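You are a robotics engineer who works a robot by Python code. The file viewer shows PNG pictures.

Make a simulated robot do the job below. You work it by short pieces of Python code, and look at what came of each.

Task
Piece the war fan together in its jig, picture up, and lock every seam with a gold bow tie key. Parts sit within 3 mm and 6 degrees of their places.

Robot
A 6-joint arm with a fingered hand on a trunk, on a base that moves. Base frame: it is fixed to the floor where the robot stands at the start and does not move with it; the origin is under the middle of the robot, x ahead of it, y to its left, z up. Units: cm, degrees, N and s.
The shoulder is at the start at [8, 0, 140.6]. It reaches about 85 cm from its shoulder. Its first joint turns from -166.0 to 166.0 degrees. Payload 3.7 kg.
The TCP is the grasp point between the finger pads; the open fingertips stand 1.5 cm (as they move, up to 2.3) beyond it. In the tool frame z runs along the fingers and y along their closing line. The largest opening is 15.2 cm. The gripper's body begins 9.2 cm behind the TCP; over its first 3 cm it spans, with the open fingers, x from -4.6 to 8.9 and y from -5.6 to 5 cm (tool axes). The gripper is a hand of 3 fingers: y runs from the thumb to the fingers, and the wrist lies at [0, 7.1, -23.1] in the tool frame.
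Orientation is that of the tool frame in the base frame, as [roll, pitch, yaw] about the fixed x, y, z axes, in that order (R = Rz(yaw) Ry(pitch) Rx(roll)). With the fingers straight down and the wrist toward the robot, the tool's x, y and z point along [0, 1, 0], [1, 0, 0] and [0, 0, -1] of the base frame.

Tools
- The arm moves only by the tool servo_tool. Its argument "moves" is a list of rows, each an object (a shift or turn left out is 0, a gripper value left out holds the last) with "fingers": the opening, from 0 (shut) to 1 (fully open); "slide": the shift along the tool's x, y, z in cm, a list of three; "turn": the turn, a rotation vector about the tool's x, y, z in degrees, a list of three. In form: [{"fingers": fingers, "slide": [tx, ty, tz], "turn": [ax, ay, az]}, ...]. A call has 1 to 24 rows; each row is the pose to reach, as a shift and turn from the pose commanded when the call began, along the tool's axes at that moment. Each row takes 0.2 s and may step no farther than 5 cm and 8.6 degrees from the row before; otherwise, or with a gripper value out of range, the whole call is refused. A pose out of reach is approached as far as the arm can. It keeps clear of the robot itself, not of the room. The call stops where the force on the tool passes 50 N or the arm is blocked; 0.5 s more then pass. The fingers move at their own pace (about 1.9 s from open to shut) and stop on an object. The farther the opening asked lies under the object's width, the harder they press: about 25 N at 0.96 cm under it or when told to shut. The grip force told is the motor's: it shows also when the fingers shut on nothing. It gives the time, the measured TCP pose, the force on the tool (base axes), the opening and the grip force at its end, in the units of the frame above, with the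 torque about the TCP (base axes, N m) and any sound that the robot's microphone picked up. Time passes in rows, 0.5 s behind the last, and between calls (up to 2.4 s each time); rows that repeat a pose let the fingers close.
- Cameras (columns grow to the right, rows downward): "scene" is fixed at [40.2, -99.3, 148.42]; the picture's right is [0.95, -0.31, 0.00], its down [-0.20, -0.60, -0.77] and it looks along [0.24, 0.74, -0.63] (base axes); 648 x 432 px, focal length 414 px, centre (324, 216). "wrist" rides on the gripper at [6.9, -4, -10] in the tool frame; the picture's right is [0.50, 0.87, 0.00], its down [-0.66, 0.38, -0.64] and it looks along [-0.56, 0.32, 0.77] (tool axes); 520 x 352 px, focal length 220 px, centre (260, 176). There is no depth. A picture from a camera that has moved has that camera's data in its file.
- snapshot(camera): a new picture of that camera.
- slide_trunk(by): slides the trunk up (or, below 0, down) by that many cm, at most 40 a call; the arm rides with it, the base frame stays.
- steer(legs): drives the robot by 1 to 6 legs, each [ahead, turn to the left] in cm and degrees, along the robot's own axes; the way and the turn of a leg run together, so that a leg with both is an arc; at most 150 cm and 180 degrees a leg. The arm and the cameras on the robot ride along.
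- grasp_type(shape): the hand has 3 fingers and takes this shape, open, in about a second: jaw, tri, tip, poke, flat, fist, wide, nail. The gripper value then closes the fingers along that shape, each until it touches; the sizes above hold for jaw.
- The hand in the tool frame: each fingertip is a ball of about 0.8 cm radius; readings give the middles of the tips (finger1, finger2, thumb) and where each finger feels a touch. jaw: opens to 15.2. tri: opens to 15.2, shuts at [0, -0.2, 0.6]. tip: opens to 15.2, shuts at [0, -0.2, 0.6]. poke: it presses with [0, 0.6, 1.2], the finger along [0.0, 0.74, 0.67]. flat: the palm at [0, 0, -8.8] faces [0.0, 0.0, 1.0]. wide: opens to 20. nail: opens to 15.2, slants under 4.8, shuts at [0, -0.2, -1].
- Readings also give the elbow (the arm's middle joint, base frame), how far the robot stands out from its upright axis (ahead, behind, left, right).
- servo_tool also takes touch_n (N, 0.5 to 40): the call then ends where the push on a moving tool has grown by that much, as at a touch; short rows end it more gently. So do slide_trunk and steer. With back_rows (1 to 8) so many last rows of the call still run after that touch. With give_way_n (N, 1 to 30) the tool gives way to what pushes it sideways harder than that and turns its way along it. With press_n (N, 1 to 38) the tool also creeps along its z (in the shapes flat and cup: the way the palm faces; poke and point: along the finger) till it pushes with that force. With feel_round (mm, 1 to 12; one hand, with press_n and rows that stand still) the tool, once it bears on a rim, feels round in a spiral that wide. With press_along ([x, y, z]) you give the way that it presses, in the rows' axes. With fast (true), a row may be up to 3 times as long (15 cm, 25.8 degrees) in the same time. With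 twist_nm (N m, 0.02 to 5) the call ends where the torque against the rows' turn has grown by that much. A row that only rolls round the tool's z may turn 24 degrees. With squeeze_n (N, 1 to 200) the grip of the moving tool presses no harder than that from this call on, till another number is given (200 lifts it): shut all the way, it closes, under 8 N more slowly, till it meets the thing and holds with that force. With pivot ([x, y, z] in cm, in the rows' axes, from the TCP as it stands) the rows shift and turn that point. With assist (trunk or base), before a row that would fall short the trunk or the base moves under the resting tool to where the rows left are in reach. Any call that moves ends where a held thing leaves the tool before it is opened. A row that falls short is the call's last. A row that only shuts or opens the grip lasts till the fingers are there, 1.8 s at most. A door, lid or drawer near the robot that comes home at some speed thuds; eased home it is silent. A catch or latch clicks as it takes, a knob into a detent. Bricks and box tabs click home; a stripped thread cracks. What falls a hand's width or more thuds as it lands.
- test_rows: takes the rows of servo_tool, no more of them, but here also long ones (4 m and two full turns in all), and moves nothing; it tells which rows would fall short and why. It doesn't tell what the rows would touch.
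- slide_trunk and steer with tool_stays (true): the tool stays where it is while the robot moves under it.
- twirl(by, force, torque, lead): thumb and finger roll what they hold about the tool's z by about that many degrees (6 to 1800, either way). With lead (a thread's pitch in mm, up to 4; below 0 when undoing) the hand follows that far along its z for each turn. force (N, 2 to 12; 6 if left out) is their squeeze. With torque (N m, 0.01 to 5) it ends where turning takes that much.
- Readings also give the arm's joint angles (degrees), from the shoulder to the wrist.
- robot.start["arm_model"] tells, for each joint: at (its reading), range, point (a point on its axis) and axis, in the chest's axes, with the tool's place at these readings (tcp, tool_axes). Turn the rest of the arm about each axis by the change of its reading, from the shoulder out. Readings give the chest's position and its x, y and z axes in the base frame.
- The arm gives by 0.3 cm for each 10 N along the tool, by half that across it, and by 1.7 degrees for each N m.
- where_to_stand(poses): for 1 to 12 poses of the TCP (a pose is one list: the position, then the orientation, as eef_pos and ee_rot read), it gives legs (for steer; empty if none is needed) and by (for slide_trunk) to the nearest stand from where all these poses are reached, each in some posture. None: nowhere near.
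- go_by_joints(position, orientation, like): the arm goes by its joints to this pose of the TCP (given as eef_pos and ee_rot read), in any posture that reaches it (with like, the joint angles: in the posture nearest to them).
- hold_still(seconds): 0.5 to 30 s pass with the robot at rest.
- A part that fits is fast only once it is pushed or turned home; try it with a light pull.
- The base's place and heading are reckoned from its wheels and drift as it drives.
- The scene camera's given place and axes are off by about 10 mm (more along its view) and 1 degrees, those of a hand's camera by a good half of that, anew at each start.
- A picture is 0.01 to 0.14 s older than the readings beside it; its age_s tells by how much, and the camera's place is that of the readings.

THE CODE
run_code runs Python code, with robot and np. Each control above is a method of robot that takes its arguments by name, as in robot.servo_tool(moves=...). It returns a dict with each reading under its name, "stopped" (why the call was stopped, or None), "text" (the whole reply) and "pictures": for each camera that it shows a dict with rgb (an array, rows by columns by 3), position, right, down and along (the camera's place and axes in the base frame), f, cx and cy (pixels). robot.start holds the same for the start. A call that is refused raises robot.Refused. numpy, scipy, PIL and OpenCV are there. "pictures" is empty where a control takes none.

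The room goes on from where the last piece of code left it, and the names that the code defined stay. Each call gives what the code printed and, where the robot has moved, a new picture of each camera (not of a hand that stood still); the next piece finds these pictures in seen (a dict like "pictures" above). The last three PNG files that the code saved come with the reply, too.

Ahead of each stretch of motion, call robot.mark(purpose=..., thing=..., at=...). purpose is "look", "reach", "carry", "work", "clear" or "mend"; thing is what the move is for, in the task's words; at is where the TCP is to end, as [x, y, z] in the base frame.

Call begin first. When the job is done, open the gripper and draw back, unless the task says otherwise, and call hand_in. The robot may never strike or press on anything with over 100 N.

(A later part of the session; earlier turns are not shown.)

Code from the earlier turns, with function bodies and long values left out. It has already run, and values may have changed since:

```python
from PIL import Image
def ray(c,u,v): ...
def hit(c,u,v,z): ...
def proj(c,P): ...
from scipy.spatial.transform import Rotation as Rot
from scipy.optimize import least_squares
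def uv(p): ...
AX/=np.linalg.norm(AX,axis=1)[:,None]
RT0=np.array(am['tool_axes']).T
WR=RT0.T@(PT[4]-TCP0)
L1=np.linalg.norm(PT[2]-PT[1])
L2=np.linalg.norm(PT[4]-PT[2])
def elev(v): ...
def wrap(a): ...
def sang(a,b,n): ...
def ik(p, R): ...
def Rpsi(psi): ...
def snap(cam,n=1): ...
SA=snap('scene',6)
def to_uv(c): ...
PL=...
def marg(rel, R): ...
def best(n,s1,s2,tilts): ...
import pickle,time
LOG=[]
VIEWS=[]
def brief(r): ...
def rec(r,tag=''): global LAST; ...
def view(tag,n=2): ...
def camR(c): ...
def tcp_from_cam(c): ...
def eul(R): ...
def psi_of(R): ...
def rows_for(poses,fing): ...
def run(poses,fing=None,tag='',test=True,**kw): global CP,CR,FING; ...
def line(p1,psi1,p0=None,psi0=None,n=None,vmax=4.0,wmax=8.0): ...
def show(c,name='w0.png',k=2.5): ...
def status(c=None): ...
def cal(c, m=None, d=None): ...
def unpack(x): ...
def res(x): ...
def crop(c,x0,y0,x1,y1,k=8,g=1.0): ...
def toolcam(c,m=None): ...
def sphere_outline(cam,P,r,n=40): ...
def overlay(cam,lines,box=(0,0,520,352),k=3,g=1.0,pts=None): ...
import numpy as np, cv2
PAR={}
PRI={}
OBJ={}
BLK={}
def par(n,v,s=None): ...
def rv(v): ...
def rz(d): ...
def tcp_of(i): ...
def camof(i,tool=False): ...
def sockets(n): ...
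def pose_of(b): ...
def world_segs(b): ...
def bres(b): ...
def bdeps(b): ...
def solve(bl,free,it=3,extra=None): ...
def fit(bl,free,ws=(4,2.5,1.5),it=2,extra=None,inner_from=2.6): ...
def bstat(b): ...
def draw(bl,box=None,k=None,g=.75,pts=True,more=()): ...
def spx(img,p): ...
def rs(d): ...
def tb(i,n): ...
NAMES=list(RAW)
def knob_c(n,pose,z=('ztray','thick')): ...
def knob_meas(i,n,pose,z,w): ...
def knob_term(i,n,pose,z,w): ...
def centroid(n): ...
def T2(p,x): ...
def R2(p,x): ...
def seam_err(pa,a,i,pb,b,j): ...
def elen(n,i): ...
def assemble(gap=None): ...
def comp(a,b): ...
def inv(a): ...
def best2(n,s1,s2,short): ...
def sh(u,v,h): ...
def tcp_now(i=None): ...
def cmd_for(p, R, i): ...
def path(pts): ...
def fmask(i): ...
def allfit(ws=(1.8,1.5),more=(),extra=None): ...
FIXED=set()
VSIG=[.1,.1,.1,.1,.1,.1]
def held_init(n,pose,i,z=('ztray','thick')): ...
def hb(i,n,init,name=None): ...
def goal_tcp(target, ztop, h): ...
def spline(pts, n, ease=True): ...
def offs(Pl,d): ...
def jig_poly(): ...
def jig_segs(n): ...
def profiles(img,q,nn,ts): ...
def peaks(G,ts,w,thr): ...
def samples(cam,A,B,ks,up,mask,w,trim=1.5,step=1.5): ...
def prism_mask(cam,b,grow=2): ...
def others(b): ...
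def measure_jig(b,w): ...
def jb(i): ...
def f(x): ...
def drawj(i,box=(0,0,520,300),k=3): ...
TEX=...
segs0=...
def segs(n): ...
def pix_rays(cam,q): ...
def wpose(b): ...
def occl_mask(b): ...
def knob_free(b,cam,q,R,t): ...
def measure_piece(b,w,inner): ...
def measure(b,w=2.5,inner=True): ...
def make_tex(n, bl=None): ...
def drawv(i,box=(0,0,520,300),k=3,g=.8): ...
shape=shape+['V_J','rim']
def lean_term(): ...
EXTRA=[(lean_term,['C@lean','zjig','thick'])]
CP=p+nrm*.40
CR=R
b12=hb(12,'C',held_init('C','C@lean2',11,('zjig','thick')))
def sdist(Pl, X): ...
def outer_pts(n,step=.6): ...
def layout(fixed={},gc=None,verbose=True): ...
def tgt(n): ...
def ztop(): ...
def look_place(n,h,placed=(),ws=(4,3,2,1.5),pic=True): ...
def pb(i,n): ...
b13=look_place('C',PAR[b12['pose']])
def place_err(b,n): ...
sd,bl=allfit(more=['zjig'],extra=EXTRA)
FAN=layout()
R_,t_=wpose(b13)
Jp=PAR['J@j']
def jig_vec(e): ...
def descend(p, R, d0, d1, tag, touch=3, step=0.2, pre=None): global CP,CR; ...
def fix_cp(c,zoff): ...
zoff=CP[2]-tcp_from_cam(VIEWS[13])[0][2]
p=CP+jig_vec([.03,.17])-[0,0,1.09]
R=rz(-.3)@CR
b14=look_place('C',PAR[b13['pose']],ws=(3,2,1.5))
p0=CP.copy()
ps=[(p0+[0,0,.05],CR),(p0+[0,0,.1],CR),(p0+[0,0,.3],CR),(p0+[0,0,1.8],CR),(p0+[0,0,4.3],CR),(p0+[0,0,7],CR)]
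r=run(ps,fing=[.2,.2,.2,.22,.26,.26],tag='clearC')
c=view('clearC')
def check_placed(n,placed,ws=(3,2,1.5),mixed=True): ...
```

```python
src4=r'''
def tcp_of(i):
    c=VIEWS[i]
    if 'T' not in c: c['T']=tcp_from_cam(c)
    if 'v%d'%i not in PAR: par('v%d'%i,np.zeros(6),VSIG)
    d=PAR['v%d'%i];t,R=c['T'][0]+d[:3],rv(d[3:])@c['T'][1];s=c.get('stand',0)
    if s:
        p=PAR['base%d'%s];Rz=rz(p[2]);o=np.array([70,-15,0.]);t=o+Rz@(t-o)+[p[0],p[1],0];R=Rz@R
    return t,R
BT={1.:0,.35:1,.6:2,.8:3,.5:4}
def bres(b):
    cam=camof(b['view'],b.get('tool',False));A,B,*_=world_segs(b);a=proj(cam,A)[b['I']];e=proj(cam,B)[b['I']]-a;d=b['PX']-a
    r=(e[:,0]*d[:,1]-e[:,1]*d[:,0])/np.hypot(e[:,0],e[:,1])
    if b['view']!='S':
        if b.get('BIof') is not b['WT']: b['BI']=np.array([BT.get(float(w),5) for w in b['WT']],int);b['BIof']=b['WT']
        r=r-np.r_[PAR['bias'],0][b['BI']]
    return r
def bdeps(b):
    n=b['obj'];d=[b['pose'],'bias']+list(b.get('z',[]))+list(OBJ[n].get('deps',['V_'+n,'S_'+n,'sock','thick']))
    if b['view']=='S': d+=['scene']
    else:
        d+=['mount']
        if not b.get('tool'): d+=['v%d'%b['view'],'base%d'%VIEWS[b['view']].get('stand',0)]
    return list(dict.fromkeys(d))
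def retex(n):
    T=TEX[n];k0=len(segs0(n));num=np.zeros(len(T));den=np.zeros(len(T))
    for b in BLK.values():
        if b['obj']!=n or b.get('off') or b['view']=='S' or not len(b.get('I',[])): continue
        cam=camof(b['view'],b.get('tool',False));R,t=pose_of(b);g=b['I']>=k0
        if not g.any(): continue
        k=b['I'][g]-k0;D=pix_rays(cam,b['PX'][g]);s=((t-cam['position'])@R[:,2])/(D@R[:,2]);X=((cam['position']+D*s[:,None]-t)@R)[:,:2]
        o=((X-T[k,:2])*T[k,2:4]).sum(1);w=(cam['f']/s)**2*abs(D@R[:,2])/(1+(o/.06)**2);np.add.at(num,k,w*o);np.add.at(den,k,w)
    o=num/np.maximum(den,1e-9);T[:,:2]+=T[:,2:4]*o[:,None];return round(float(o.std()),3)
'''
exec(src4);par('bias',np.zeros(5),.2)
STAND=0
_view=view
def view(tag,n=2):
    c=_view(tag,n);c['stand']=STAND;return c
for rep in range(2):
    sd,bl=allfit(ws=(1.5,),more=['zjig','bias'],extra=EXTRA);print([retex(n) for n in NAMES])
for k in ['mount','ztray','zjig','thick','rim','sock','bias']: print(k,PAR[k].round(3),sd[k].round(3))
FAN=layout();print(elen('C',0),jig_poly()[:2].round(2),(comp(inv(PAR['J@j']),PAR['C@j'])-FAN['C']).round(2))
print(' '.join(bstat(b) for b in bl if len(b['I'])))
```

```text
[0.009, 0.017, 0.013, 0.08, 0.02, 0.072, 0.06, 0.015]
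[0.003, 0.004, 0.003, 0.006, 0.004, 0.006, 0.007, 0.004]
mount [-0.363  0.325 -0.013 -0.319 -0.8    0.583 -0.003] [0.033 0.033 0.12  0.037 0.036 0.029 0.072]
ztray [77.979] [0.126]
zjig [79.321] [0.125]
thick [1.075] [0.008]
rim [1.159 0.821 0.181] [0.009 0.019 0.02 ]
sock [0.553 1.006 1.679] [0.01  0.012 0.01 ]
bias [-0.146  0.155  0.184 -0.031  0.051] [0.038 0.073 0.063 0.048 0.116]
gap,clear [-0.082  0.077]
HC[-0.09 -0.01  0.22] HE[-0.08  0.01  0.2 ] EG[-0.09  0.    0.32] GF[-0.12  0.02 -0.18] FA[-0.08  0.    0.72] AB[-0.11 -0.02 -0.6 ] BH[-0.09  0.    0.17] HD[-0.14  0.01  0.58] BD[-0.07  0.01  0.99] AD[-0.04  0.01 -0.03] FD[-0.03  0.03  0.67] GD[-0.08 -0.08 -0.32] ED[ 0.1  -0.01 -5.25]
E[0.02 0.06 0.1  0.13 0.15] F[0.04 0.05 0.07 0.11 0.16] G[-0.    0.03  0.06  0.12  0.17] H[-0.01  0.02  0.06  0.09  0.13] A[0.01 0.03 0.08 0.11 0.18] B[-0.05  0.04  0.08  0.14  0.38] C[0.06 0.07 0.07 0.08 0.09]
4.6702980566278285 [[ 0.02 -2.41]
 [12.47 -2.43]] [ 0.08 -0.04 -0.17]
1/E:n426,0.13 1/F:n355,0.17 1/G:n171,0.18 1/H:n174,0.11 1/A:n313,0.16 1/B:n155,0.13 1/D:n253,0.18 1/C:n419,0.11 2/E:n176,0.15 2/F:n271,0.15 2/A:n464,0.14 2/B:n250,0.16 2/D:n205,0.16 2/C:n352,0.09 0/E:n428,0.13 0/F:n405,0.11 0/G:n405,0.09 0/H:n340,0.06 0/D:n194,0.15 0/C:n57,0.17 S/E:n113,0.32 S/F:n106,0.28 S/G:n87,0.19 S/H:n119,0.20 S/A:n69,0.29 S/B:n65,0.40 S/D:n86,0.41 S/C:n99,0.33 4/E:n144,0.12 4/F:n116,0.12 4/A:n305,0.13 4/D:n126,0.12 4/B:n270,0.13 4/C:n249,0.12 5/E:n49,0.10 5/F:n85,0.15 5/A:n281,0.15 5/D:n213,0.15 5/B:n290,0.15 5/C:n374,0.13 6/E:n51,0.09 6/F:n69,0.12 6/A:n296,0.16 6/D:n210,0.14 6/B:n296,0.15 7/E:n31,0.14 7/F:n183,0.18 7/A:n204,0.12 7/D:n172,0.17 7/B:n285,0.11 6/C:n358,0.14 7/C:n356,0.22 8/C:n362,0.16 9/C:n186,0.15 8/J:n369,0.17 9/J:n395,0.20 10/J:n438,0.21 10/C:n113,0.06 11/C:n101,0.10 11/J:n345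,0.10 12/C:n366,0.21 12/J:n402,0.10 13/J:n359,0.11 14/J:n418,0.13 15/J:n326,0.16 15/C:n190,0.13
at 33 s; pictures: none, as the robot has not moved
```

```python
def kpos(n,pose): return T2(PAR[pose] if isinstance(pose,str) else pose,PAR['K_'+n])
def setPL():
    for n in NAMES: PL[n]=(tuple(uv([*kpos(n,n+'@t'),0])[:2]),tuple(uv([*kpos(n,tgt(n)),0])[:2]),float(wrap(tgt(n)[2])))
setPL()
c0=np.array(uv([27.52,-1.3,0])[:2]);print(c0)
for turn in (-25,-35,-45,-55):
    h=16.5+turn;mid=np.radians(16.5+turn/2);c1=c0+2.3*np.array([np.cos(mid),np.sin(mid)]);s=sh(*c1,h)
    print(turn,c1.round(1),s.round(1),'H',best2('H',s,s,False),'E',best2('E',s,s,True),'G',best2('G',s,sh(28.3,21,10),True))
s2=sh(28.3,21,0)
for v in (18,20,22):
    for hd in (-10,0,10):
        s2=sh(28.4,v,hd);print(v,hd,'F',best2('F',s2,s2,False),'G',best2('G',sh(28.2,9.2,-18),s2,True))
```

```text
[25.9  9.3]
-25 [28.2  9.5] [36.1  8.3] H (7.1, -45.0, 113.0, 24.0, 49.0) E (12.0, 112.0, 23.0, 57.0, 29.0) G (6.3, 118.0, 18.0, 50.0, 26.0)
-35 [28.2  9.3] [35.8  6.7] H (7.3, -49.0, 109.0, 24.0, 47.0) E (12.2, 113.0, 26.0, 58.0, 24.0) G (6.9, 117.0, 18.0, 51.0, 26.0)
-45 [28.2  9.1] [35.2  5.2] H (8.1, -54.0, 105.0, 24.0, 44.0) E (13.2, 111.0, 25.0, 58.0, 24.0) G (7.8, 115.0, 18.0, 53.0, 26.0)
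-55 [28.2  8.9] [34.4  3.9] H (7.1, -58.0, 101.0, 24.0, 41.0) E (12.8, 105.0, 22.0, 58.0, 24.0) G (8.7, 113.0, 18.0, 53.0, 26.0)
18 -10 F (8.3, 77.0, -59.0, 24.0, 24.0) G (6.2, 120.0, 17.0, 51.0, 24.0)
18 0 F (8.2, 72.0, -64.0, 24.0, 24.0) G (6.2, 120.0, 18.0, 51.0, 24.0)
18 10 F (7.1, 67.0, -69.0, 24.0, 24.0) G (6.6, 117.0, 16.0, 51.0, 24.0)
20 -10 F (7.7, 69.0, -66.0, 24.0, 24.0) G (6.2, 120.0, 18.0, 51.0, 24.0)
20 0 F (7.3, 64.0, -71.0, 24.0, 24.0) G (6.8, 117.0, 16.0, 51.0, 24.0)
20 10 F (6.0, 59.0, -76.0, 24.0, 24.0) G (6.9, 117.0, 17.0, 51.0, 24.0)
22 -10 F (6.7, 62.0, -74.0, 24.0, 24.0) G (6.9, 117.0, 17.0, 51.0, 24.0)
22 0 F (6.1, 57.0, -78.0, 24.0, 24.0) G (6.9, 117.0, 18.0, 51.0, 26.0)
22 10 F (4.9, 49.0, -86.0, 24.0, 24.0) G (6.9, 117.0, 19.0, 51.0, 28.0)
at 33 s; pictures: none, as the robot has not moved
```

```python
src5=r'''
def base_now():
    r=LAST;ax=np.array(r['chest axes']);hd=np.degrees(np.arctan2(ax[1,0]-ax[0,1],ax[0,0]+ax[1,1]))
    return np.array([r['chest position'][0],r['chest position'][1],r['robot x, y, heading'][2]]),r['chest position'][2]
A7=RT0.T@AX[5]
def arm_state(P,Rm,base,zt):
    # vectorised: wrist distance, J6, J7 distance to the +-180 seam, elbow height
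    S=np.r_[T2(base,[8,0]),zt];w=P+Rm@WR-S;r=np.hypot(w[:,0],w[:,1]);D=np.hypot(r,w[:,2]);Dc=np.minimum(D,L1+L2-.02)
    e=np.arctan2(w[:,2],r);b=np.arccos((L2*L2+Dc*Dc-L1*L1)/(2*L2*Dc));a=np.arccos((L1*L1+Dc*Dc-L2*L2)/(2*L1*Dc));fe=e+b+np.radians(7.6)
    f=np.c_[np.cos(fe)*w[:,0]/r,np.cos(fe)*w[:,1]/r,np.sin(fe)];t=Rm@A7;j6=np.degrees(np.arccos(np.clip((f*t).sum(1),-1,1)))
    xa=Rm[:,:,0];n=np.cross(f,t);j7=np.degrees(np.arctan2((np.cross(xa,n)*t).sum(1),(xa*n).sum(1)))
    return D,j6,j7,zt+L1*np.sin(e-a)
def Rvec(psi,tx,ty):
    return (Rot.from_euler('xyz',np.c_[np.full(len(psi),180),0*psi,psi-90],degrees=True)*Rot.from_rotvec(np.c_[tx,ty,0*tx],degrees=True)).as_matrix()
def split(R,near=None):
    psi=psi_of(R)
    for _ in range(4):
        w=Rot.from_matrix(Rpsi(psi).T@R).as_rotvec(degrees=True);psi-=w[2]
    if near is not None: psi=near+wrap(psi-near)
    return np.array([psi,w[0],w[1]])
def plan(x0,x1,base,zt,zmin,n=None,rad=0.,up=1.,j6max=111,Dmax=59.6,wt=1.,verbose=True,vel=4.2,om=7.8):
    # x = x,y,z,psi,tx,ty. Smooth rows from x0 to x1, over zmin in between, inside the arm's limits
    x0,x1=np.array(x0,float),np.array(x1,float);auto=n is None
    if auto: n=int(np.ceil(max(np.linalg.norm(x1[:3]-x0[:3])/vel*1.1+max(0,zmin-x0[2])/6+max(0,zmin-x1[2])/6,abs(x1[3]-x0[3])/om*1.05,1.5)))
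    while True:
        s=np.arange(1,n)/n;X0=x0+np.outer(s,x1-x0);X0[:,2]=np.maximum(X0[:,2],zmin);sc=np.array([1/vel]*3+[1/om]*3)
        def full(y): return np.r_[[x0],y.reshape(-1,6),[x1]]
        De=arm_state(np.array([x0[:3],x1[:3]]),Rvec(*np.array([x0[3:],x1[3:]]).T),base,zt);Dm=max(Dmax,De[0].max());Jm=max(j6max,De[1].max())
        def f(y):
            X=full(y);M=X[1:-1];Rm=Rvec(*M[:,3:].T);D,j6,j7,ez=arm_state(M[:,:3],Rm,base,zt);v=np.diff(X,axis=0)*sc
            acc=np.diff(np.r_[[v[0]*.3],v,[v[-1]*.3]],axis=0);tl=np.hypot(M[:,4],M[:,5]+1e-9)
            zl=np.minimum(zmin,np.minimum(x0[2]+up*np.hypot(*(M[:,:2]-x0[:2]).T+1e-9)+.1*abs(M[:,3]-x0[3]),x1[2]+up*np.hypot(*(M[:,:2]-x1[:2]).T+1e-9)+.1*abs(M[:,3]-x1[3])))+rad*np.sin(np.radians(tl))
            tref=x0[4:]+np.outer(s,x1[4:]-x0[4:])
            return np.r_[v.ravel()*.5,acc.ravel()*1.5,((M[:,4:]-tref)*.05*wt).ravel(),np.maximum(D-Dm,0)*6,np.maximum(j6-Jm,0)*1.5,np.maximum(abs(j7)-169,0)*.5,np.maximum(90-ez,0),np.maximum(zl-M[:,2],0)*4,np.maximum(M[:,2]-max(zmin,x0[2],x1[2])-1,0)*.1,
                np.maximum(np.linalg.norm(v[:,:3],axis=1)-1.05,0)*15,np.maximum(np.linalg.norm(v[:,3:],axis=1)-1.03,0)*15]
        X=full(least_squares(f,X0.ravel(),max_nfev=60).x) if n>1 else np.array([x0,x1]);Rm=Rvec(*X[:,3:].T)
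        st=np.linalg.norm(np.diff(X[:,:3],axis=0),axis=1).max();an=max(Rot.from_matrix(Rm[k].T@Rm[k+1]).magnitude() for k in range(n))*180/np.pi
        if (st<4.85 and an<8.45) or not auto or n>60: break
        n+=1+n//12
    D,j6,j7,ez=arm_state(X[:,:3],Rm,base,zt)
    if verbose: print('plan n%d step%.1f/%.1f Dmax%.1f j6max%.0f j7 %.0f..%.0f elbow%.0f tilt%.0f z%.1f-%.1f'%(n,st,an,D.max(),j6.max(),j7[0],j7[-1],ez.min(),np.hypot(X[:,4],X[:,5]).max(),X[:,2].min(),X[:,2].max()))
    return [(X[k,:3],Rm[k]) for k in range(1,n+1)],X
def st1(p,psi,base,zt,tx=0,ty=0):
    return np.round([v[0] for v in arm_state(np.array([p],float),Rvec(np.array([psi],float),np.array([tx],float),np.array([ty],float)),base,zt)],1)
'''
exec(src5)
base,zt=base_now();print(base,zt,arm_state(CP[None],CR[None],base,zt),LAST['joint angles'])
b1=np.r_[T2(base,2.3*np.array([np.cos(np.radians(-19)),np.sin(np.radians(-19))])),base[2]-38];S=T2(b1,[8,0]);print(b1,S)
kH,kH2=kpos('H','H@t'),kpos('H',tgt('H'));dl=wrap(tgt('H')[2]);d1=np.degrees(np.arctan2(*(kH-S)[::-1]));d2=np.degrees(np.arctan2(*(kH2-S)[::-1]));print(d1,d2,dl)
psH=d1-50
for z in (105,108,111,114): print(z,st1([*kH,79.2],psH,b1,z),st1([*kH,85],psH,b1,z))
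for z in (122,125,128,131): print(z,st1([*kH2,80.5],psH+dl,b1,z),st1([*kH2,84],psH+dl,b1,z))
mid=S+53*np.array([np.cos(np.radians(d1+14)),np.sin(np.radians(d1+14))]);pm=d1+14-65
for z in (109,120,129,135,141): print('mid',z,st1([*mid,85],pm,b1,z))
t0=time.time()
for z in (128,):
    ps,X=plan([*mid,85,pm,0,0],[*kH2,84,psH+dl,0,0],b1,z,85,rad=7);print(X.round(0)[::2],time.time()-t0)
```

```text
[27.52 -1.19 -6.  ] 140.66 (array([50.82564018]), array([105.48886886]), array([87.38371928]), array([109.7201163])) [-42.2, 20.0, 0.0, 79.4, -40.5, -105.0, -87.0]
[ 29.60450791  -2.162022   -44.        ] [35.35922631 -7.71928897]
-60.04290363508168 22.01241633118408 -119.96189747575478
105 [ 58.6  87.2 130.3  95.6] [ 58.6  91.9 133.3  98.9]
108 [ 58.8  83.9 128.3  97.3] [ 58.6  89.7 131.9 100.1]
111 [ 59.2  80.  125.8  99.4] [ 58.6  87.  130.2 101.5]
114 [ 59.7  75.3 122.7 102. ] [ 58.9  83.7 128.1 103.3]
122 [ 57.1 114.9 -77.9 101.7] [ 56.1 119.8 -82.7 102.3]
125 [ 58.1 109.9 -73.5 104.7] [ 56.9 115.6 -78.6 104.8]
128 [ 59.3 103.7 -68.6 108.2] [ 58.  110.8 -74.3 107.7]
131 [ 60.6  93.4 -61.  113.9] [ 59.1 104.9 -69.5 111.1]
mid 109 [ 50.4 114.4 133.2  91.7]
mid 120 [ 51.8 102.8 122.8  97.7]
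mid 129 [ 54.6  90.5 113.  104.7]
mid 135 [ 57.2  80.3 105.  110.6]
mid 141 [ 60.2  65.6  92.  119.1]
plan n17 step4.4/8.0 Dmax59.6 j6max111 j7 114..-74 elbow104 tilt23 z84.0-87.7
[[  72.  -46.   85. -111.    0.    0.]
 [  77.  -41.   85. -124.   -2.   -1.]
 [  82.  -35.   86. -140.   -6.   -2.]
 [  88.  -28.   87. -154.  -13.   -3.]
 [  93.  -21.   87. -169.  -20.   -3.]
 [  95.  -12.   88. -184.  -23.    0.]
 [  94.   -4.   87. -200.  -20.    3.]
 [  90.    4.   87. -214.  -12.    3.]
 [  86.   10.   85. -226.   -3.    1.]] 1.5038807392120361
at 33 s; pictures: none, as the robot has not moved
```

```python
cs=to_uv(camof('S'))
def hit_u(c,px,u):
    o,d=ray(c,*px);return (o+d*(u-o[0])/d[0]).round(1)
for px in [(540,402),(449,128)]: print('table back',hit(cs,*px,77.7).round(1))
uw=112.3
for px in [(586,168),(492,48)]: print('shelf back',hit_u(cs,px,uw))
zs=hit_u(cs,(586,168),uw)[2]
for px in [(517,169),(454,47),(487,67)]: print('shelf front',hit(cs,*px,zs).round(1))
crop(SA,420,0,648,220,5,1).save('a.png')
```

```text
table back [112.3 -40.9  77.7]
table back [114.2  62.3  77.7]
shelf back [112.3 -23.8 116.1]
shelf back [112.3  31.7 116.1]
shelf front [101.8 -24.7 116.1]
shelf front [102.8  31.9 116.1]
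shelf front [107.7  18.1 116.1]
at 33 s; pictures: a.png
```

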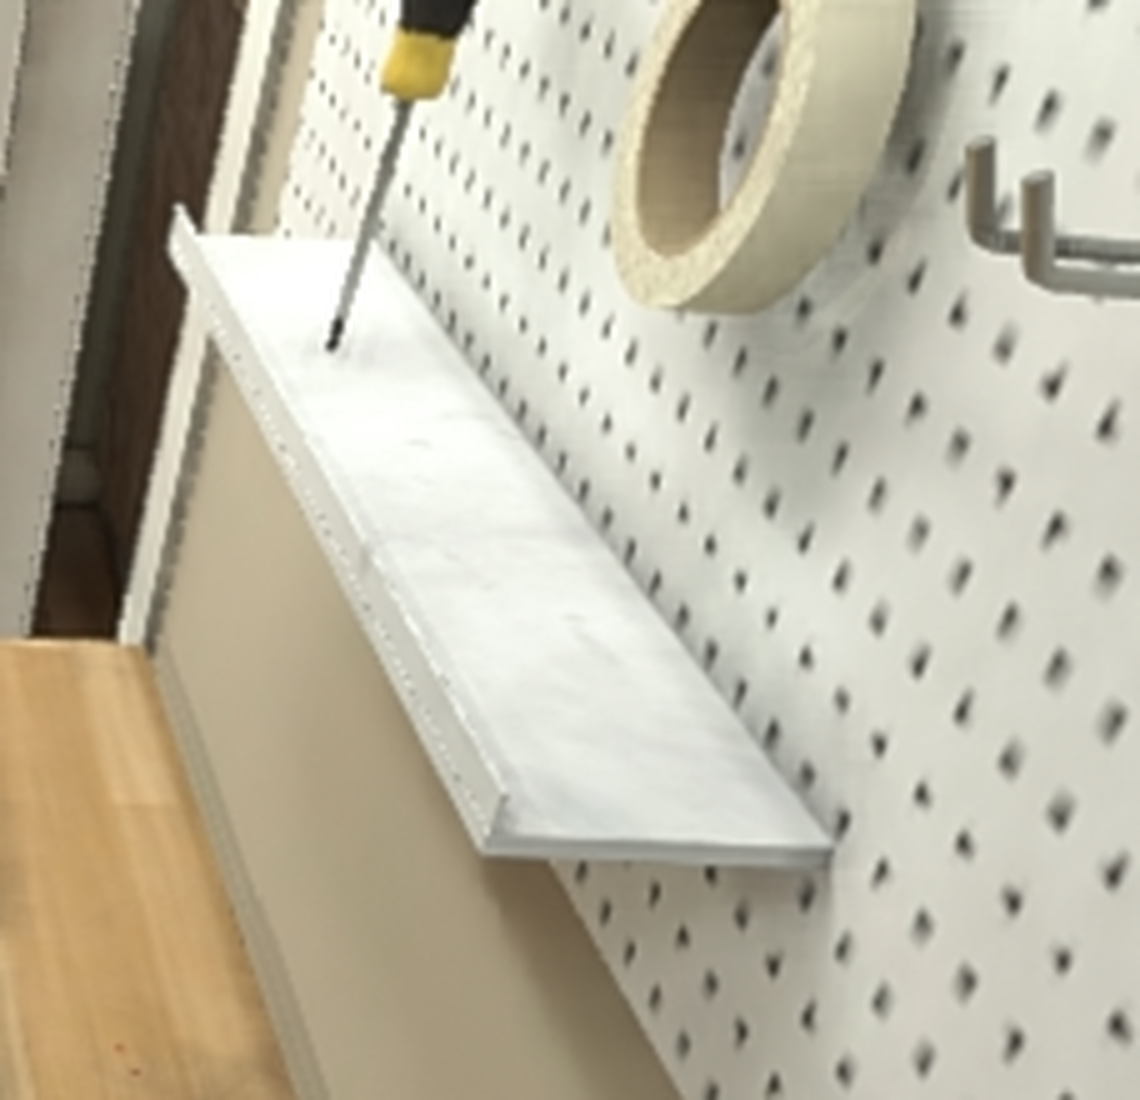

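```python
def resync(c=None):
    # after a base or trunk move: take the commanded pose from the readings
    global CP,CR
    c=c or view('sync',1);p,R=tcp_from_cam(c);CP=(p*2+np.array(LAST['eef_pos']))/3;CR=R;return c
robot.mark(purpose='reach',thing='bottom piece of the war fan',at=[*kH,79.3])
r=rec(robot.steer(legs=[[2.3,-38]]),'steer1');print(r['stopped'],r['robot x, y, heading'])
STAND=1;par('base1',[0,0,0],[1,1,1.5]);c=view('stand1');resync(c);status(c);i=c['i']
bs=[tb(i,n) for n in 'ABD'];tcp_of(i)
sd=fit(bs,['base1'],ws=(8,6,4,3,2));sd=fit(bs,['base1','v%d'%i],ws=(2,1.5));print(PAR['base1'].round(2),[bstat(b) for b in bs])
drawv(i,(0,0,520,352),2).save('a.png')
```

```text
None [29.86, -2.14, -43.7]
t 35.7 pos [75.13, -15.71, 87.48] rot [-179.9, -0.1, 166.6] F [0.2, 0.0, 0.7] T [-0.02, 0.04, 0.02] w 3.85 gf 0.0 stop None
  tips [[2.43, 1.39, -1.02], [-2.46, 1.43, -1.01], [0.02, -2.73, -0.98]] q [-42.2, 20.0, 0.0, 79.3, -40.5, -104.9, -86.9] chest [29.7, -2.2, 140.64]
  view 16 camTCP [ 75.28 -15.66  87.61] [179.93  -0.   166.58] cmd [ 75.23 -15.67  87.56] [179.93  -0.   166.58]
[ 0.47 -0.14 -0.86] ['16/A:n94,0.42', '16/B:n176,0.24', '16/D:n360,0.18']
at 36 s; pictures: scene, wrist, a.png
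```

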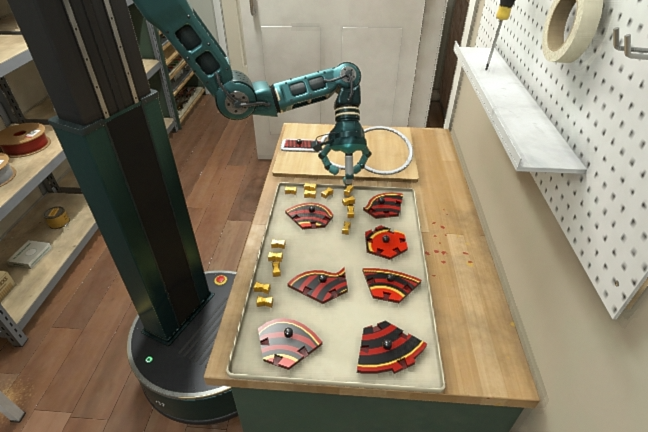

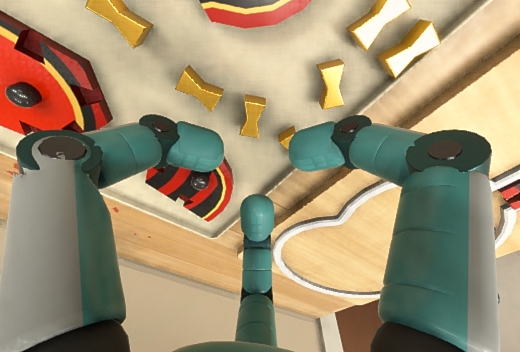

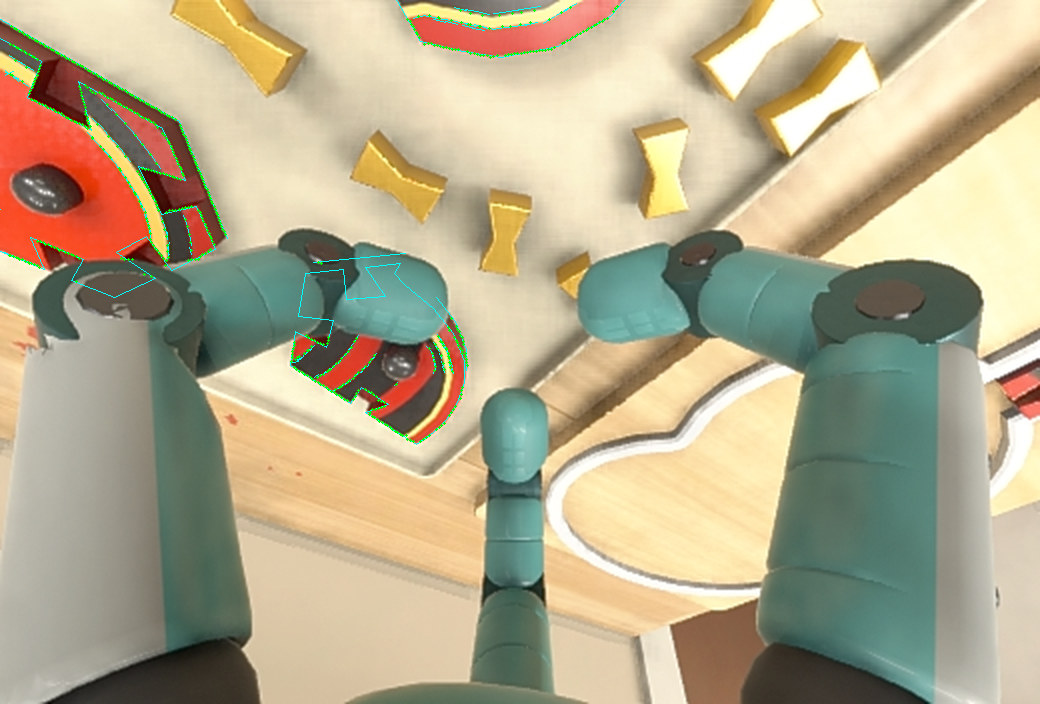

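```python
src6=r'''
def fmask(i):
    if i=='S' or VIEWS[i].get('scene'): return np.zeros((432,648),bool)
    c=VIEWS[i]
    if 'mask' not in c:
        a=cv2.GaussianBlur(c['rgb'],(0,0),.8).astype(int);m=((a[...,1]-a[...,0]>8)&(a[...,2]-a[...,0]>-1)).astype(np.uint8)
        m=cv2.morphologyEx(m,cv2.MORPH_OPEN,np.ones((3,3),np.uint8));w=c['read']['gripper_width']
        if c['read']['shape']=='nail':
            s=np.clip((3.85-w)/2.35,-.5,1.5)
            Lp=np.array([(15,140),(50,129),(100,138),(102,190),(119,250),(127,352),(-4,352),(-2,260),(8,175)])*(1-s)+s*np.array([(53,145),(85,132),(122,148),(129,190),(131,250),(133,352),(6,352),(25,260),(46,175)])
            Rp=np.array([(380,352),(382,260),(399,185),(404,140),(445,129),(494,145),(494,175),(499,352)])*(1-s)+s*np.array([(372,352),(372,260),(379,185),(377,145),(410,133),(456,150),(459,175),(484,352)])
        else:
            s=np.interp(w,[0,3.4,8.85,15.2],[1.45,1,0,0])
            Lp=np.array([(0,130),(40,126),(88,140),(92,180),(112,235),(126,310),(135,352),(0,352),(0,300)])*(1-s)+s*np.array([(73,150),(100,135),(140,150),(138,190),(137,235),(135,310),(132,352),(4,352),(14,300)])
            Rp=np.array([(376,352),(380,300),(390,235),(404,160),(420,132),(470,126),(500,150),(515,352)])*(1-s)+s*np.array([(366,352),(364,300),(362,235),(356,170),(365,143),(400,137),(424,152),(482,352)])
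        for pl in (Lp,Rp): cv2.fillPoly(m,[pl.astype(np.int32)],1)
        m=cv2.morphologyEx(m,cv2.MORPH_CLOSE,cv2.getStructuringElement(cv2.MORPH_ELLIPSE,(9,9)))
        nn,lab,st,_=cv2.connectedComponentsWithStats(1-m,connectivity=4)
        for k in range(1,nn):
            if st[k,4]<400: m[lab==k]=1
        c['mask']=cv2.dilate(m,cv2.getStructuringElement(cv2.MORPH_ELLIPSE,(7,7)))>0
    return c['mask']
def w2o(p,R=None):
    b=PAR['base%d'%STAND] if STAND else np.zeros(3);o=np.array([70,-15,0.]);Rz=rz(-b[2]);q=o+Rz@(np.asarray(p,float)-o-[b[0],b[1],0])
    return q if R is None else (q,Rz@R)
def cmd_for(p,R,i,keep=1.):
    # keep: how much of view i's own pose error is carried over (1 for short moves, 0 for long ones)
    t,Rt=w2o(*tcp_of(i));p,R=w2o(p,R);w=Rot.from_matrix(Rt.T@CR).as_rotvec(degrees=True)
    return p+(CP-t)*keep,R@rv(w*keep)
def xvec(p,R,near=None): return np.r_[p,split(R,near)]
def go(ps,fing=None,tag='',**kw):
    n=len(ps);fing=[fing]*n if fing is None or np.isscalar(fing) else list(fing)
    k=int(np.ceil(n/24));e=np.linspace(0,n,k+1).round().astype(int)
    for a,b in zip(e[:-1],e[1:]):
        r=run(ps[a:b],fing[a:b],tag=tag,**kw)
        if r['stopped']: break
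    return r
def slide_point(x0,x1,base,z0,z1,zc,lo=.05,hi=.95):
    # pose near the straight way from x0 to x1 that the arm holds at both trunk heights
    S=T2(base,[8,0]);best=None;x0,x1=np.array(x0),np.array(x1);L=lambda a,b:np.sqrt((np.linalg.norm(a[...,:3]-b[...,:3],axis=-1)/4.2)**2+((a[...,3]-b[...,3])/7.8)**2)
    G=np.array(np.meshgrid(np.linspace(lo,hi,19),np.arange(-14,14.1,1),np.arange(-40,41,5),indexing='ij')).reshape(3,-1).T
    X=x0+G[:,:1]*(x1-x0);u=X[:,:2]-S;u/=np.linalg.norm(u,axis=1)[:,None];X[:,:2]+=u*G[:,1:2];X[:,3]+=G[:,2];X[:,2]=zc;X[:,4:]=0;Rm=Rvec(*X[:,3:].T);ok=np.ones(len(X),bool)
    for z in (z0,z1):
        D,j6,j7,ez=arm_state(X[:,:3],Rm,base,z);ok&=(D<59.3)&(j6<110)&(abs(j7)<168)&(ez>90)
    if not ok.any(): return None
    c=L(X,x0)+L(X,x1)+1e3*~ok;return X[c.argmin()]
def trunk_to(z,tag='trunk'):
    r=rec(robot.slide_trunk(by=float(z-LAST['chest position'][2]),tool_stays=True),tag);LOG[-1][1]['cmd']=(CP.copy(),CR.copy())
    if r['stopped']: print('TRUNK STOP',r['stopped'])
    return r
'''
exec(src6)
for c_ in VIEWS[10:]: c_.pop('mask',None)
base,zt=base_now();S=T2(base,[8,0]);top=PAR['ztray'][0]+PAR['thick'][0]
kH,kH2=w2o([*kpos('H','H@t'),0])[:2],w2o([*kpos('H',tgt('H')),0])[:2];dl=wrap(tgt('H')[2]);d1=np.degrees(np.arctan2(*(kH-S)[::-1]));print(base,S,d1)
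for ph in (-40,-45,-50,-55): print(ph,st1([*kH,79.2],d1+ph,base,110),st1([*kH,83],d1+ph,base,110),st1([*kH2,80.5],d1+ph+dl,base,128),st1([*kH2,83],d1+ph+dl,base,128))
psH=d1-50;x0=xvec(CP,CR,psH);x1=np.r_[kH,83,psH,0,0];xm=slide_point(x0,x1,base,zt,110,86.5);print(x0,xm)
ps,X=plan(x0,xm,base,zt,86);r=go(ps,tag='toH1');c=view('toH1');status(c);show(c,'w0.png',2)
r=trunk_to(110);c=view('toH2');status(c)
```

```text
[ 29.7  -2.2 -43.7] [35.48373717 -7.72705929] -59.908431818007884
-40 [ 58.1  79.6 137.7  96.9] [ 57.7  84.2 140.1  98.4] [ 59.5 108.1 -60.6 108.7] [ 58.5 113.7 -64.7 108.1]
-45 [ 58.5  80.6 132.3  97.7] [ 58.2  85.1 134.9  99.1] [ 59.  107.2 -65.9 107.7] [ 58.  112.3 -69.9 107.3]
-50 [ 59.   81.5 126.8  98.6] [ 58.7  86.  129.6 100. ] [ 58.5 106.  -71.  106.8] [ 57.5 110.7 -74.9 106.5]
-55 [ 59.6  82.2 121.   99.8] [ 59.2  86.8 124.2 101. ] [ 58.  104.5 -76.  106. ] [ 57.  108.9 -79.8 105.8]
[ 7.52303135e+01 -1.56736065e+01  8.75633761e+01 -1.03424633e+02
 -7.28782922e-02  2.62396735e-04] [  69.04247207  -50.47776617   86.5        -103.28748213    0.
    0.        ]
plan n10 step4.2/0.0 Dmax59.1 j6max105 j7 87..110 elbow110 tilt0 z86.5-87.6
t 38.1 pos [69.09, -50.47, 86.29] rot [179.9, -0.1, 166.6] F [-0.1, 0.1, -0.1] T [0.05, -0.01, 0.0] w 3.85 gf 0.0 stop None
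  tips [[2.43, 1.39, -1.02], [-2.46, 1.43, -1.01], [0.02, -2.73, -0.98]] q [1.8, 41.0, 0.0, 39.4, -37.8, -62.5, -109.4] chest [29.67, -2.39, 140.62]
  view 17 camTCP [ 69.18 -50.48  86.26] [ 1.7977e+02 -3.0000e-02  1.6650e+02] cmd [ 69.04 -50.48  86.5 ] [180.     0.   166.71]
t 43.0 pos [69.19, -50.33, 86.34] rot [-180.0, 0.0, 166.7] F [-0.7, 0.6, 0.7] T [-0.02, 0.0, -0.01] w 3.85 gf 0.0 stop None
  tips [[2.43, 1.39, -1.02], [-2.46, 1.43, -1.01], [0.02, -2.73, -0.98]] q [1.6, 53.8, 0.0, 82.6, -35.2, -108.8, -141.8] chest [29.57, -2.26, 110.15]
  view 18 camTCP [ 69.18 -50.39  86.34] [1.7997e+02 4.0000e-02 1.6660e+02] cmd [ 69.04 -50.48  86.5 ] [180.     0.   166.71]
at 43 s; pictures: scene, wrist, w0.png
```

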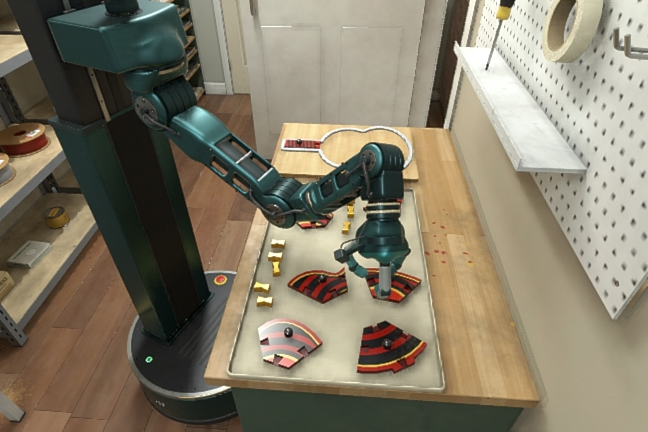

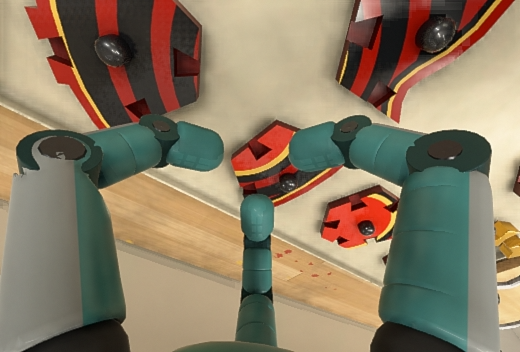

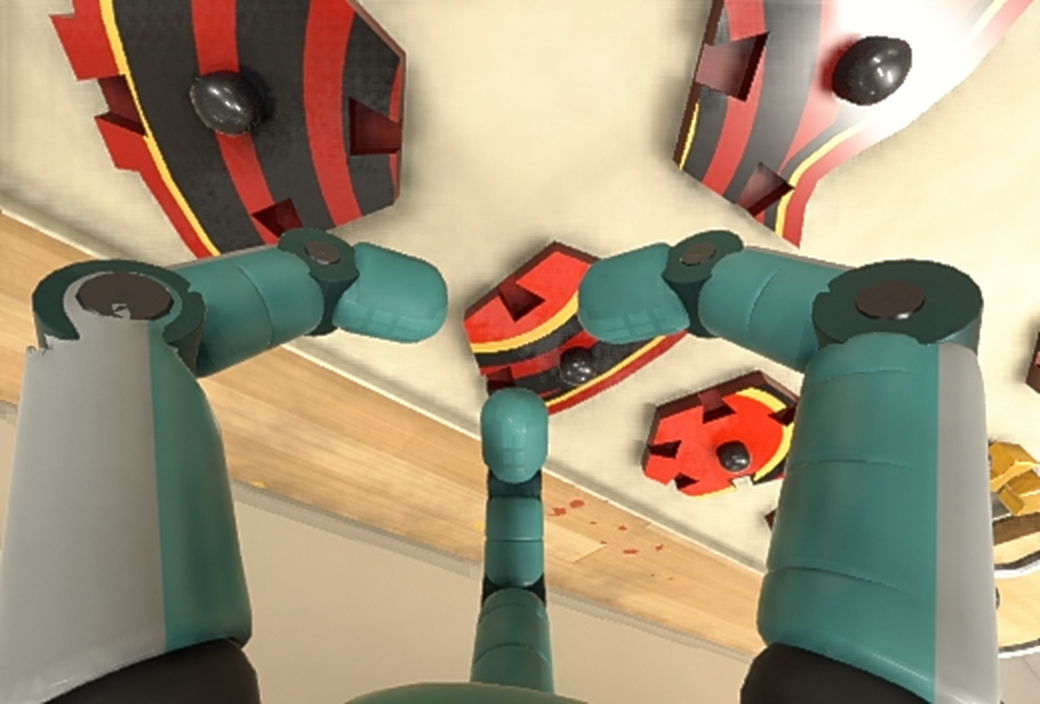

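```python
ONTRAY=list('EFGHABD');POSE={n:n+'@t' for n in ONTRAY}
def tb(i,n):
    return BLK.setdefault((i,POSE[n]),dict(view=i,obj=n,pose=POSE[n],z=['ztray','thick']))
def reg(i,tray=None,placed=(),jig=False,ws=(4,3,2,1.5)):
    tcp_of(i);bs=[tb(i,n) for n in (ONTRAY if tray is None else tray)]+[pb(i,n) for n in placed]+([jb(i)] if jig else [])
    sd=fit(bs,['v%d'%i],ws=ws)
    for b in list(bs):
        if len(b['I'])<12 and b['obj']!='J' and not prism_mask(camof(i),b,0).any(): BLK.pop((i,b['pose']));bs.remove(b)
    print('view',i,PAR['v%d'%i].round(2),' '.join(bstat(b) for b in bs));return bs
def allfit(ws=(1.5,),more=(),extra=None,it=2,sel=None):
    bl=[b for b in BLK.values() if not b.get('off') and (sel is None or sel(b))]
    vs=sorted({b['view'] for b in bl if b['view']!='S' and not b.get('tool')})
    for i in vs: tcp_of(i)
    poses=[b['pose'] for b in bl if not b['pose'].endswith('@t') and b['pose'] not in FIXED]
    return fit(bl,shape+['mount','scene','ztray','zjig','bias']+['base%d'%s for s in range(1,STAND+1)]+['v%d'%i for i in vs]+poses+list(more),ws=ws,extra=EXTRA+(extra or []),it=it),bl
FIXED.discard('J@j');PRI['J@j']=(PAR['J@j'].copy(),np.array([.05,.05,1.]))
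for i in (17,18): reg(i,'EFHD')
jb(16);reg(16,'ABD',jig=True)
t0=time.time();sd,bl=allfit(ws=(2,1.5));print(time.time()-t0)
print([(n,make_tex(n)) for n in 'HD']);
for k in ['mount','ztray','zjig','base1','v16','v17','v18','J@j']: print(k,PAR[k].round(3),sd[k].round(3))
def knob_pic(items):
    o=Image.new('RGB',(400*min(4,len(items)),400*((len(items)+3)//4)))
    for j,(i,n,pose) in enumerate(items):
        cam=camof(i);c=knob_c(n,pose,('zjig','thick') if '@j' in pose else ('ztray','thick'));q=proj(cam,c).astype(int);r=PAR['knob'][0];t=np.linspace(0,6.3,30)
        base=c-[0,0,PAR['knob'][1]]+r*np.c_[np.cos(t),np.sin(t),0*t];x0,y0=min(max(0,q[0]-25),470),max(0,q[1]-27)
        o.paste(overlay(cam,[(sphere_outline(cam,c,r),(0,255,255)),(base,(0,255,0))],(x0,y0,x0+50,y0+50),8,.55),(400*(j%4),400*(j//4)))
    return o
knob_pic([(17,'H','H@t'),(18,'H','H@t'),(17,'E','E@t'),(18,'E','E@t'),(18,'F','F@t'),(16,'D','D@t'),(16,'B','B@t'),(15,'C','C@j')]).save('a.png')
```

```text
view 17 [-0.13 -0.05 -0.   -0.03  0.09  0.2 ] 17/E:n68,0.69 17/F:n81,0.58 17/H:n42,0.72 17/D:n120,1.41
view 18 [-0.17 -0.    0.01 -0.03  0.12  0.12] 18/E:n95,0.48 18/F:n83,0.80 18/H:n42,0.85 18/D:n108,1.03
view 16 [ 0.01  0.02 -0.13 -0.16 -0.04 -0.02] 16/A:n93,0.43 16/B:n175,0.35 16/D:n352,0.18 16/J:n63,2.02
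7.893145799636841
[('H', 281), ('D', 142)]
mount [-0.408  0.32   0.007 -0.306 -0.802  0.569 -0.024] [0.034 0.034 0.121 0.033 0.036 0.034 0.068]
ztray [77.925] [0.124]
zjig [79.365] [0.125]
base1 [ 0.296 -0.13  -0.778] [0.072 0.067 0.07 ]
v16 [ 0.157  0.013 -0.141 -0.082 -0.005 -0.11 ] [0.064 0.059 0.03  0.057 0.065 0.064]
v17 [-0.046 -0.025 -0.053 -0.005  0.096  0.174] [0.06  0.059 0.033 0.074 0.072 0.065]
v18 [-0.108  0.011 -0.035  0.012  0.066  0.024] [0.06  0.06  0.034 0.075 0.068 0.065]
J@j [ 67.269  17.599 -23.426] [0.04  0.035 0.056]
at 43 s; pictures: a.png
```

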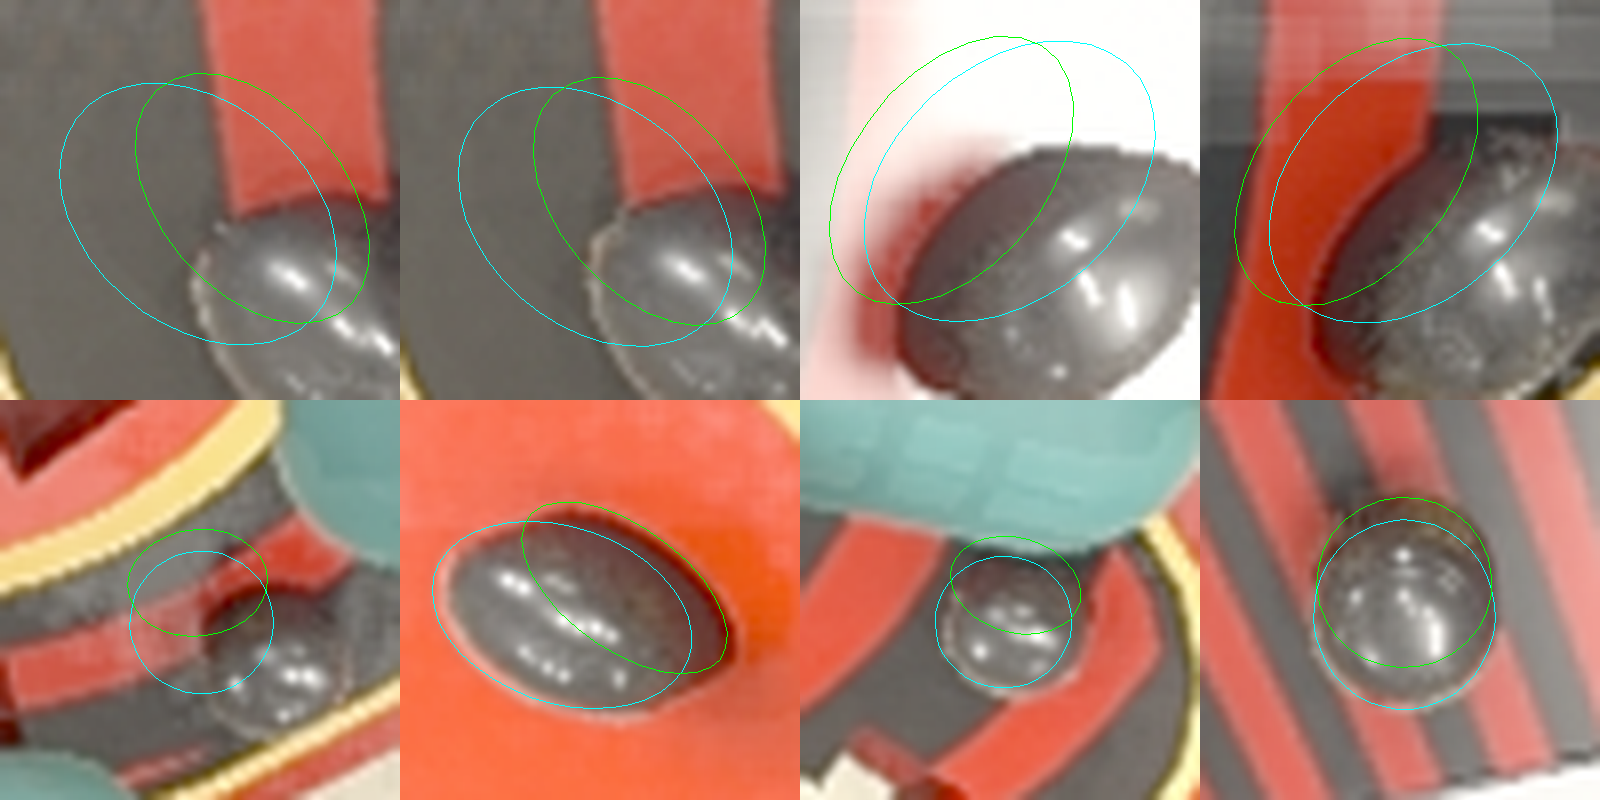

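```python
import copy
def save(): 
    global SAVED
    SAVED=copy.deepcopy((PAR,PRI,TEX));pickle.dump(dict(PAR=PAR,PRI=PRI,TEX=TEX,FAN=FAN),open('state.pkl','wb'))
def restore():
    for d,s in zip((PAR,PRI,TEX),copy.deepcopy(SAVED)): d.update(s)
for n in 'HD': TEX.pop(n)
for i in (16,17,18): PAR['v%d'%i][:]=0
PAR['base1'][:]=0
bs=[tb(i,n) for i in (17,18) for n in 'EFHD']+[tb(16,n) for n in 'ABD']
sd=fit(bs,['base1'],ws=(20,14,10,7,5,3,2),it=3);print(PAR['base1'].round(2),[bstat(b) for b in bs])
sd=fit(bs+[jb(16)],['base1','v16','v17','v18'],ws=(3,2,1.5));print(PAR['base1'].round(2),[PAR['v%d'%i].round(2) for i in (16,17,18)],[bstat(b) for b in bs+[jb(16)]])
drawv(18,(0,0,520,270),3).save('a.png');drawv(16,(0,0,520,310),3).save('b.png')
```

```text
[-0.23 -1.15 -0.88] ['17/E:n292,0.57', '17/F:n281,0.24', '17/H:n286,0.28', '17/D:n187,0.27', '18/E:n371,0.69', '18/F:n283,0.32', '18/H:n283,0.64', '18/D:n189,0.21', '16/A:n7,0.92', '16/B:n53,1.25', '16/D:n93,1.96']
[-0.26 -1.14 -0.71] [array([ 0.12, -0.06, -0.03,  0.1 ,  0.17,  0.48]), array([-0.07,  0.02, -0.03, -0.1 , -0.08, -0.15]), array([-0.05,  0.04, -0.06, -0.09, -0.14, -0.25])] ['17/E:n296,0.36', '17/F:n284,0.21', '17/H:n286,0.27', '17/D:n182,0.25', '18/E:n373,0.28', '18/F:n284,0.22', '18/H:n285,0.25', '18/D:n186,0.25', '16/A:n5,1.93', '16/B:n53,0.82', '16/D:n152,0.32', '16/J:n229,0.36']
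at 43 s; pictures: a.png, b.png
```

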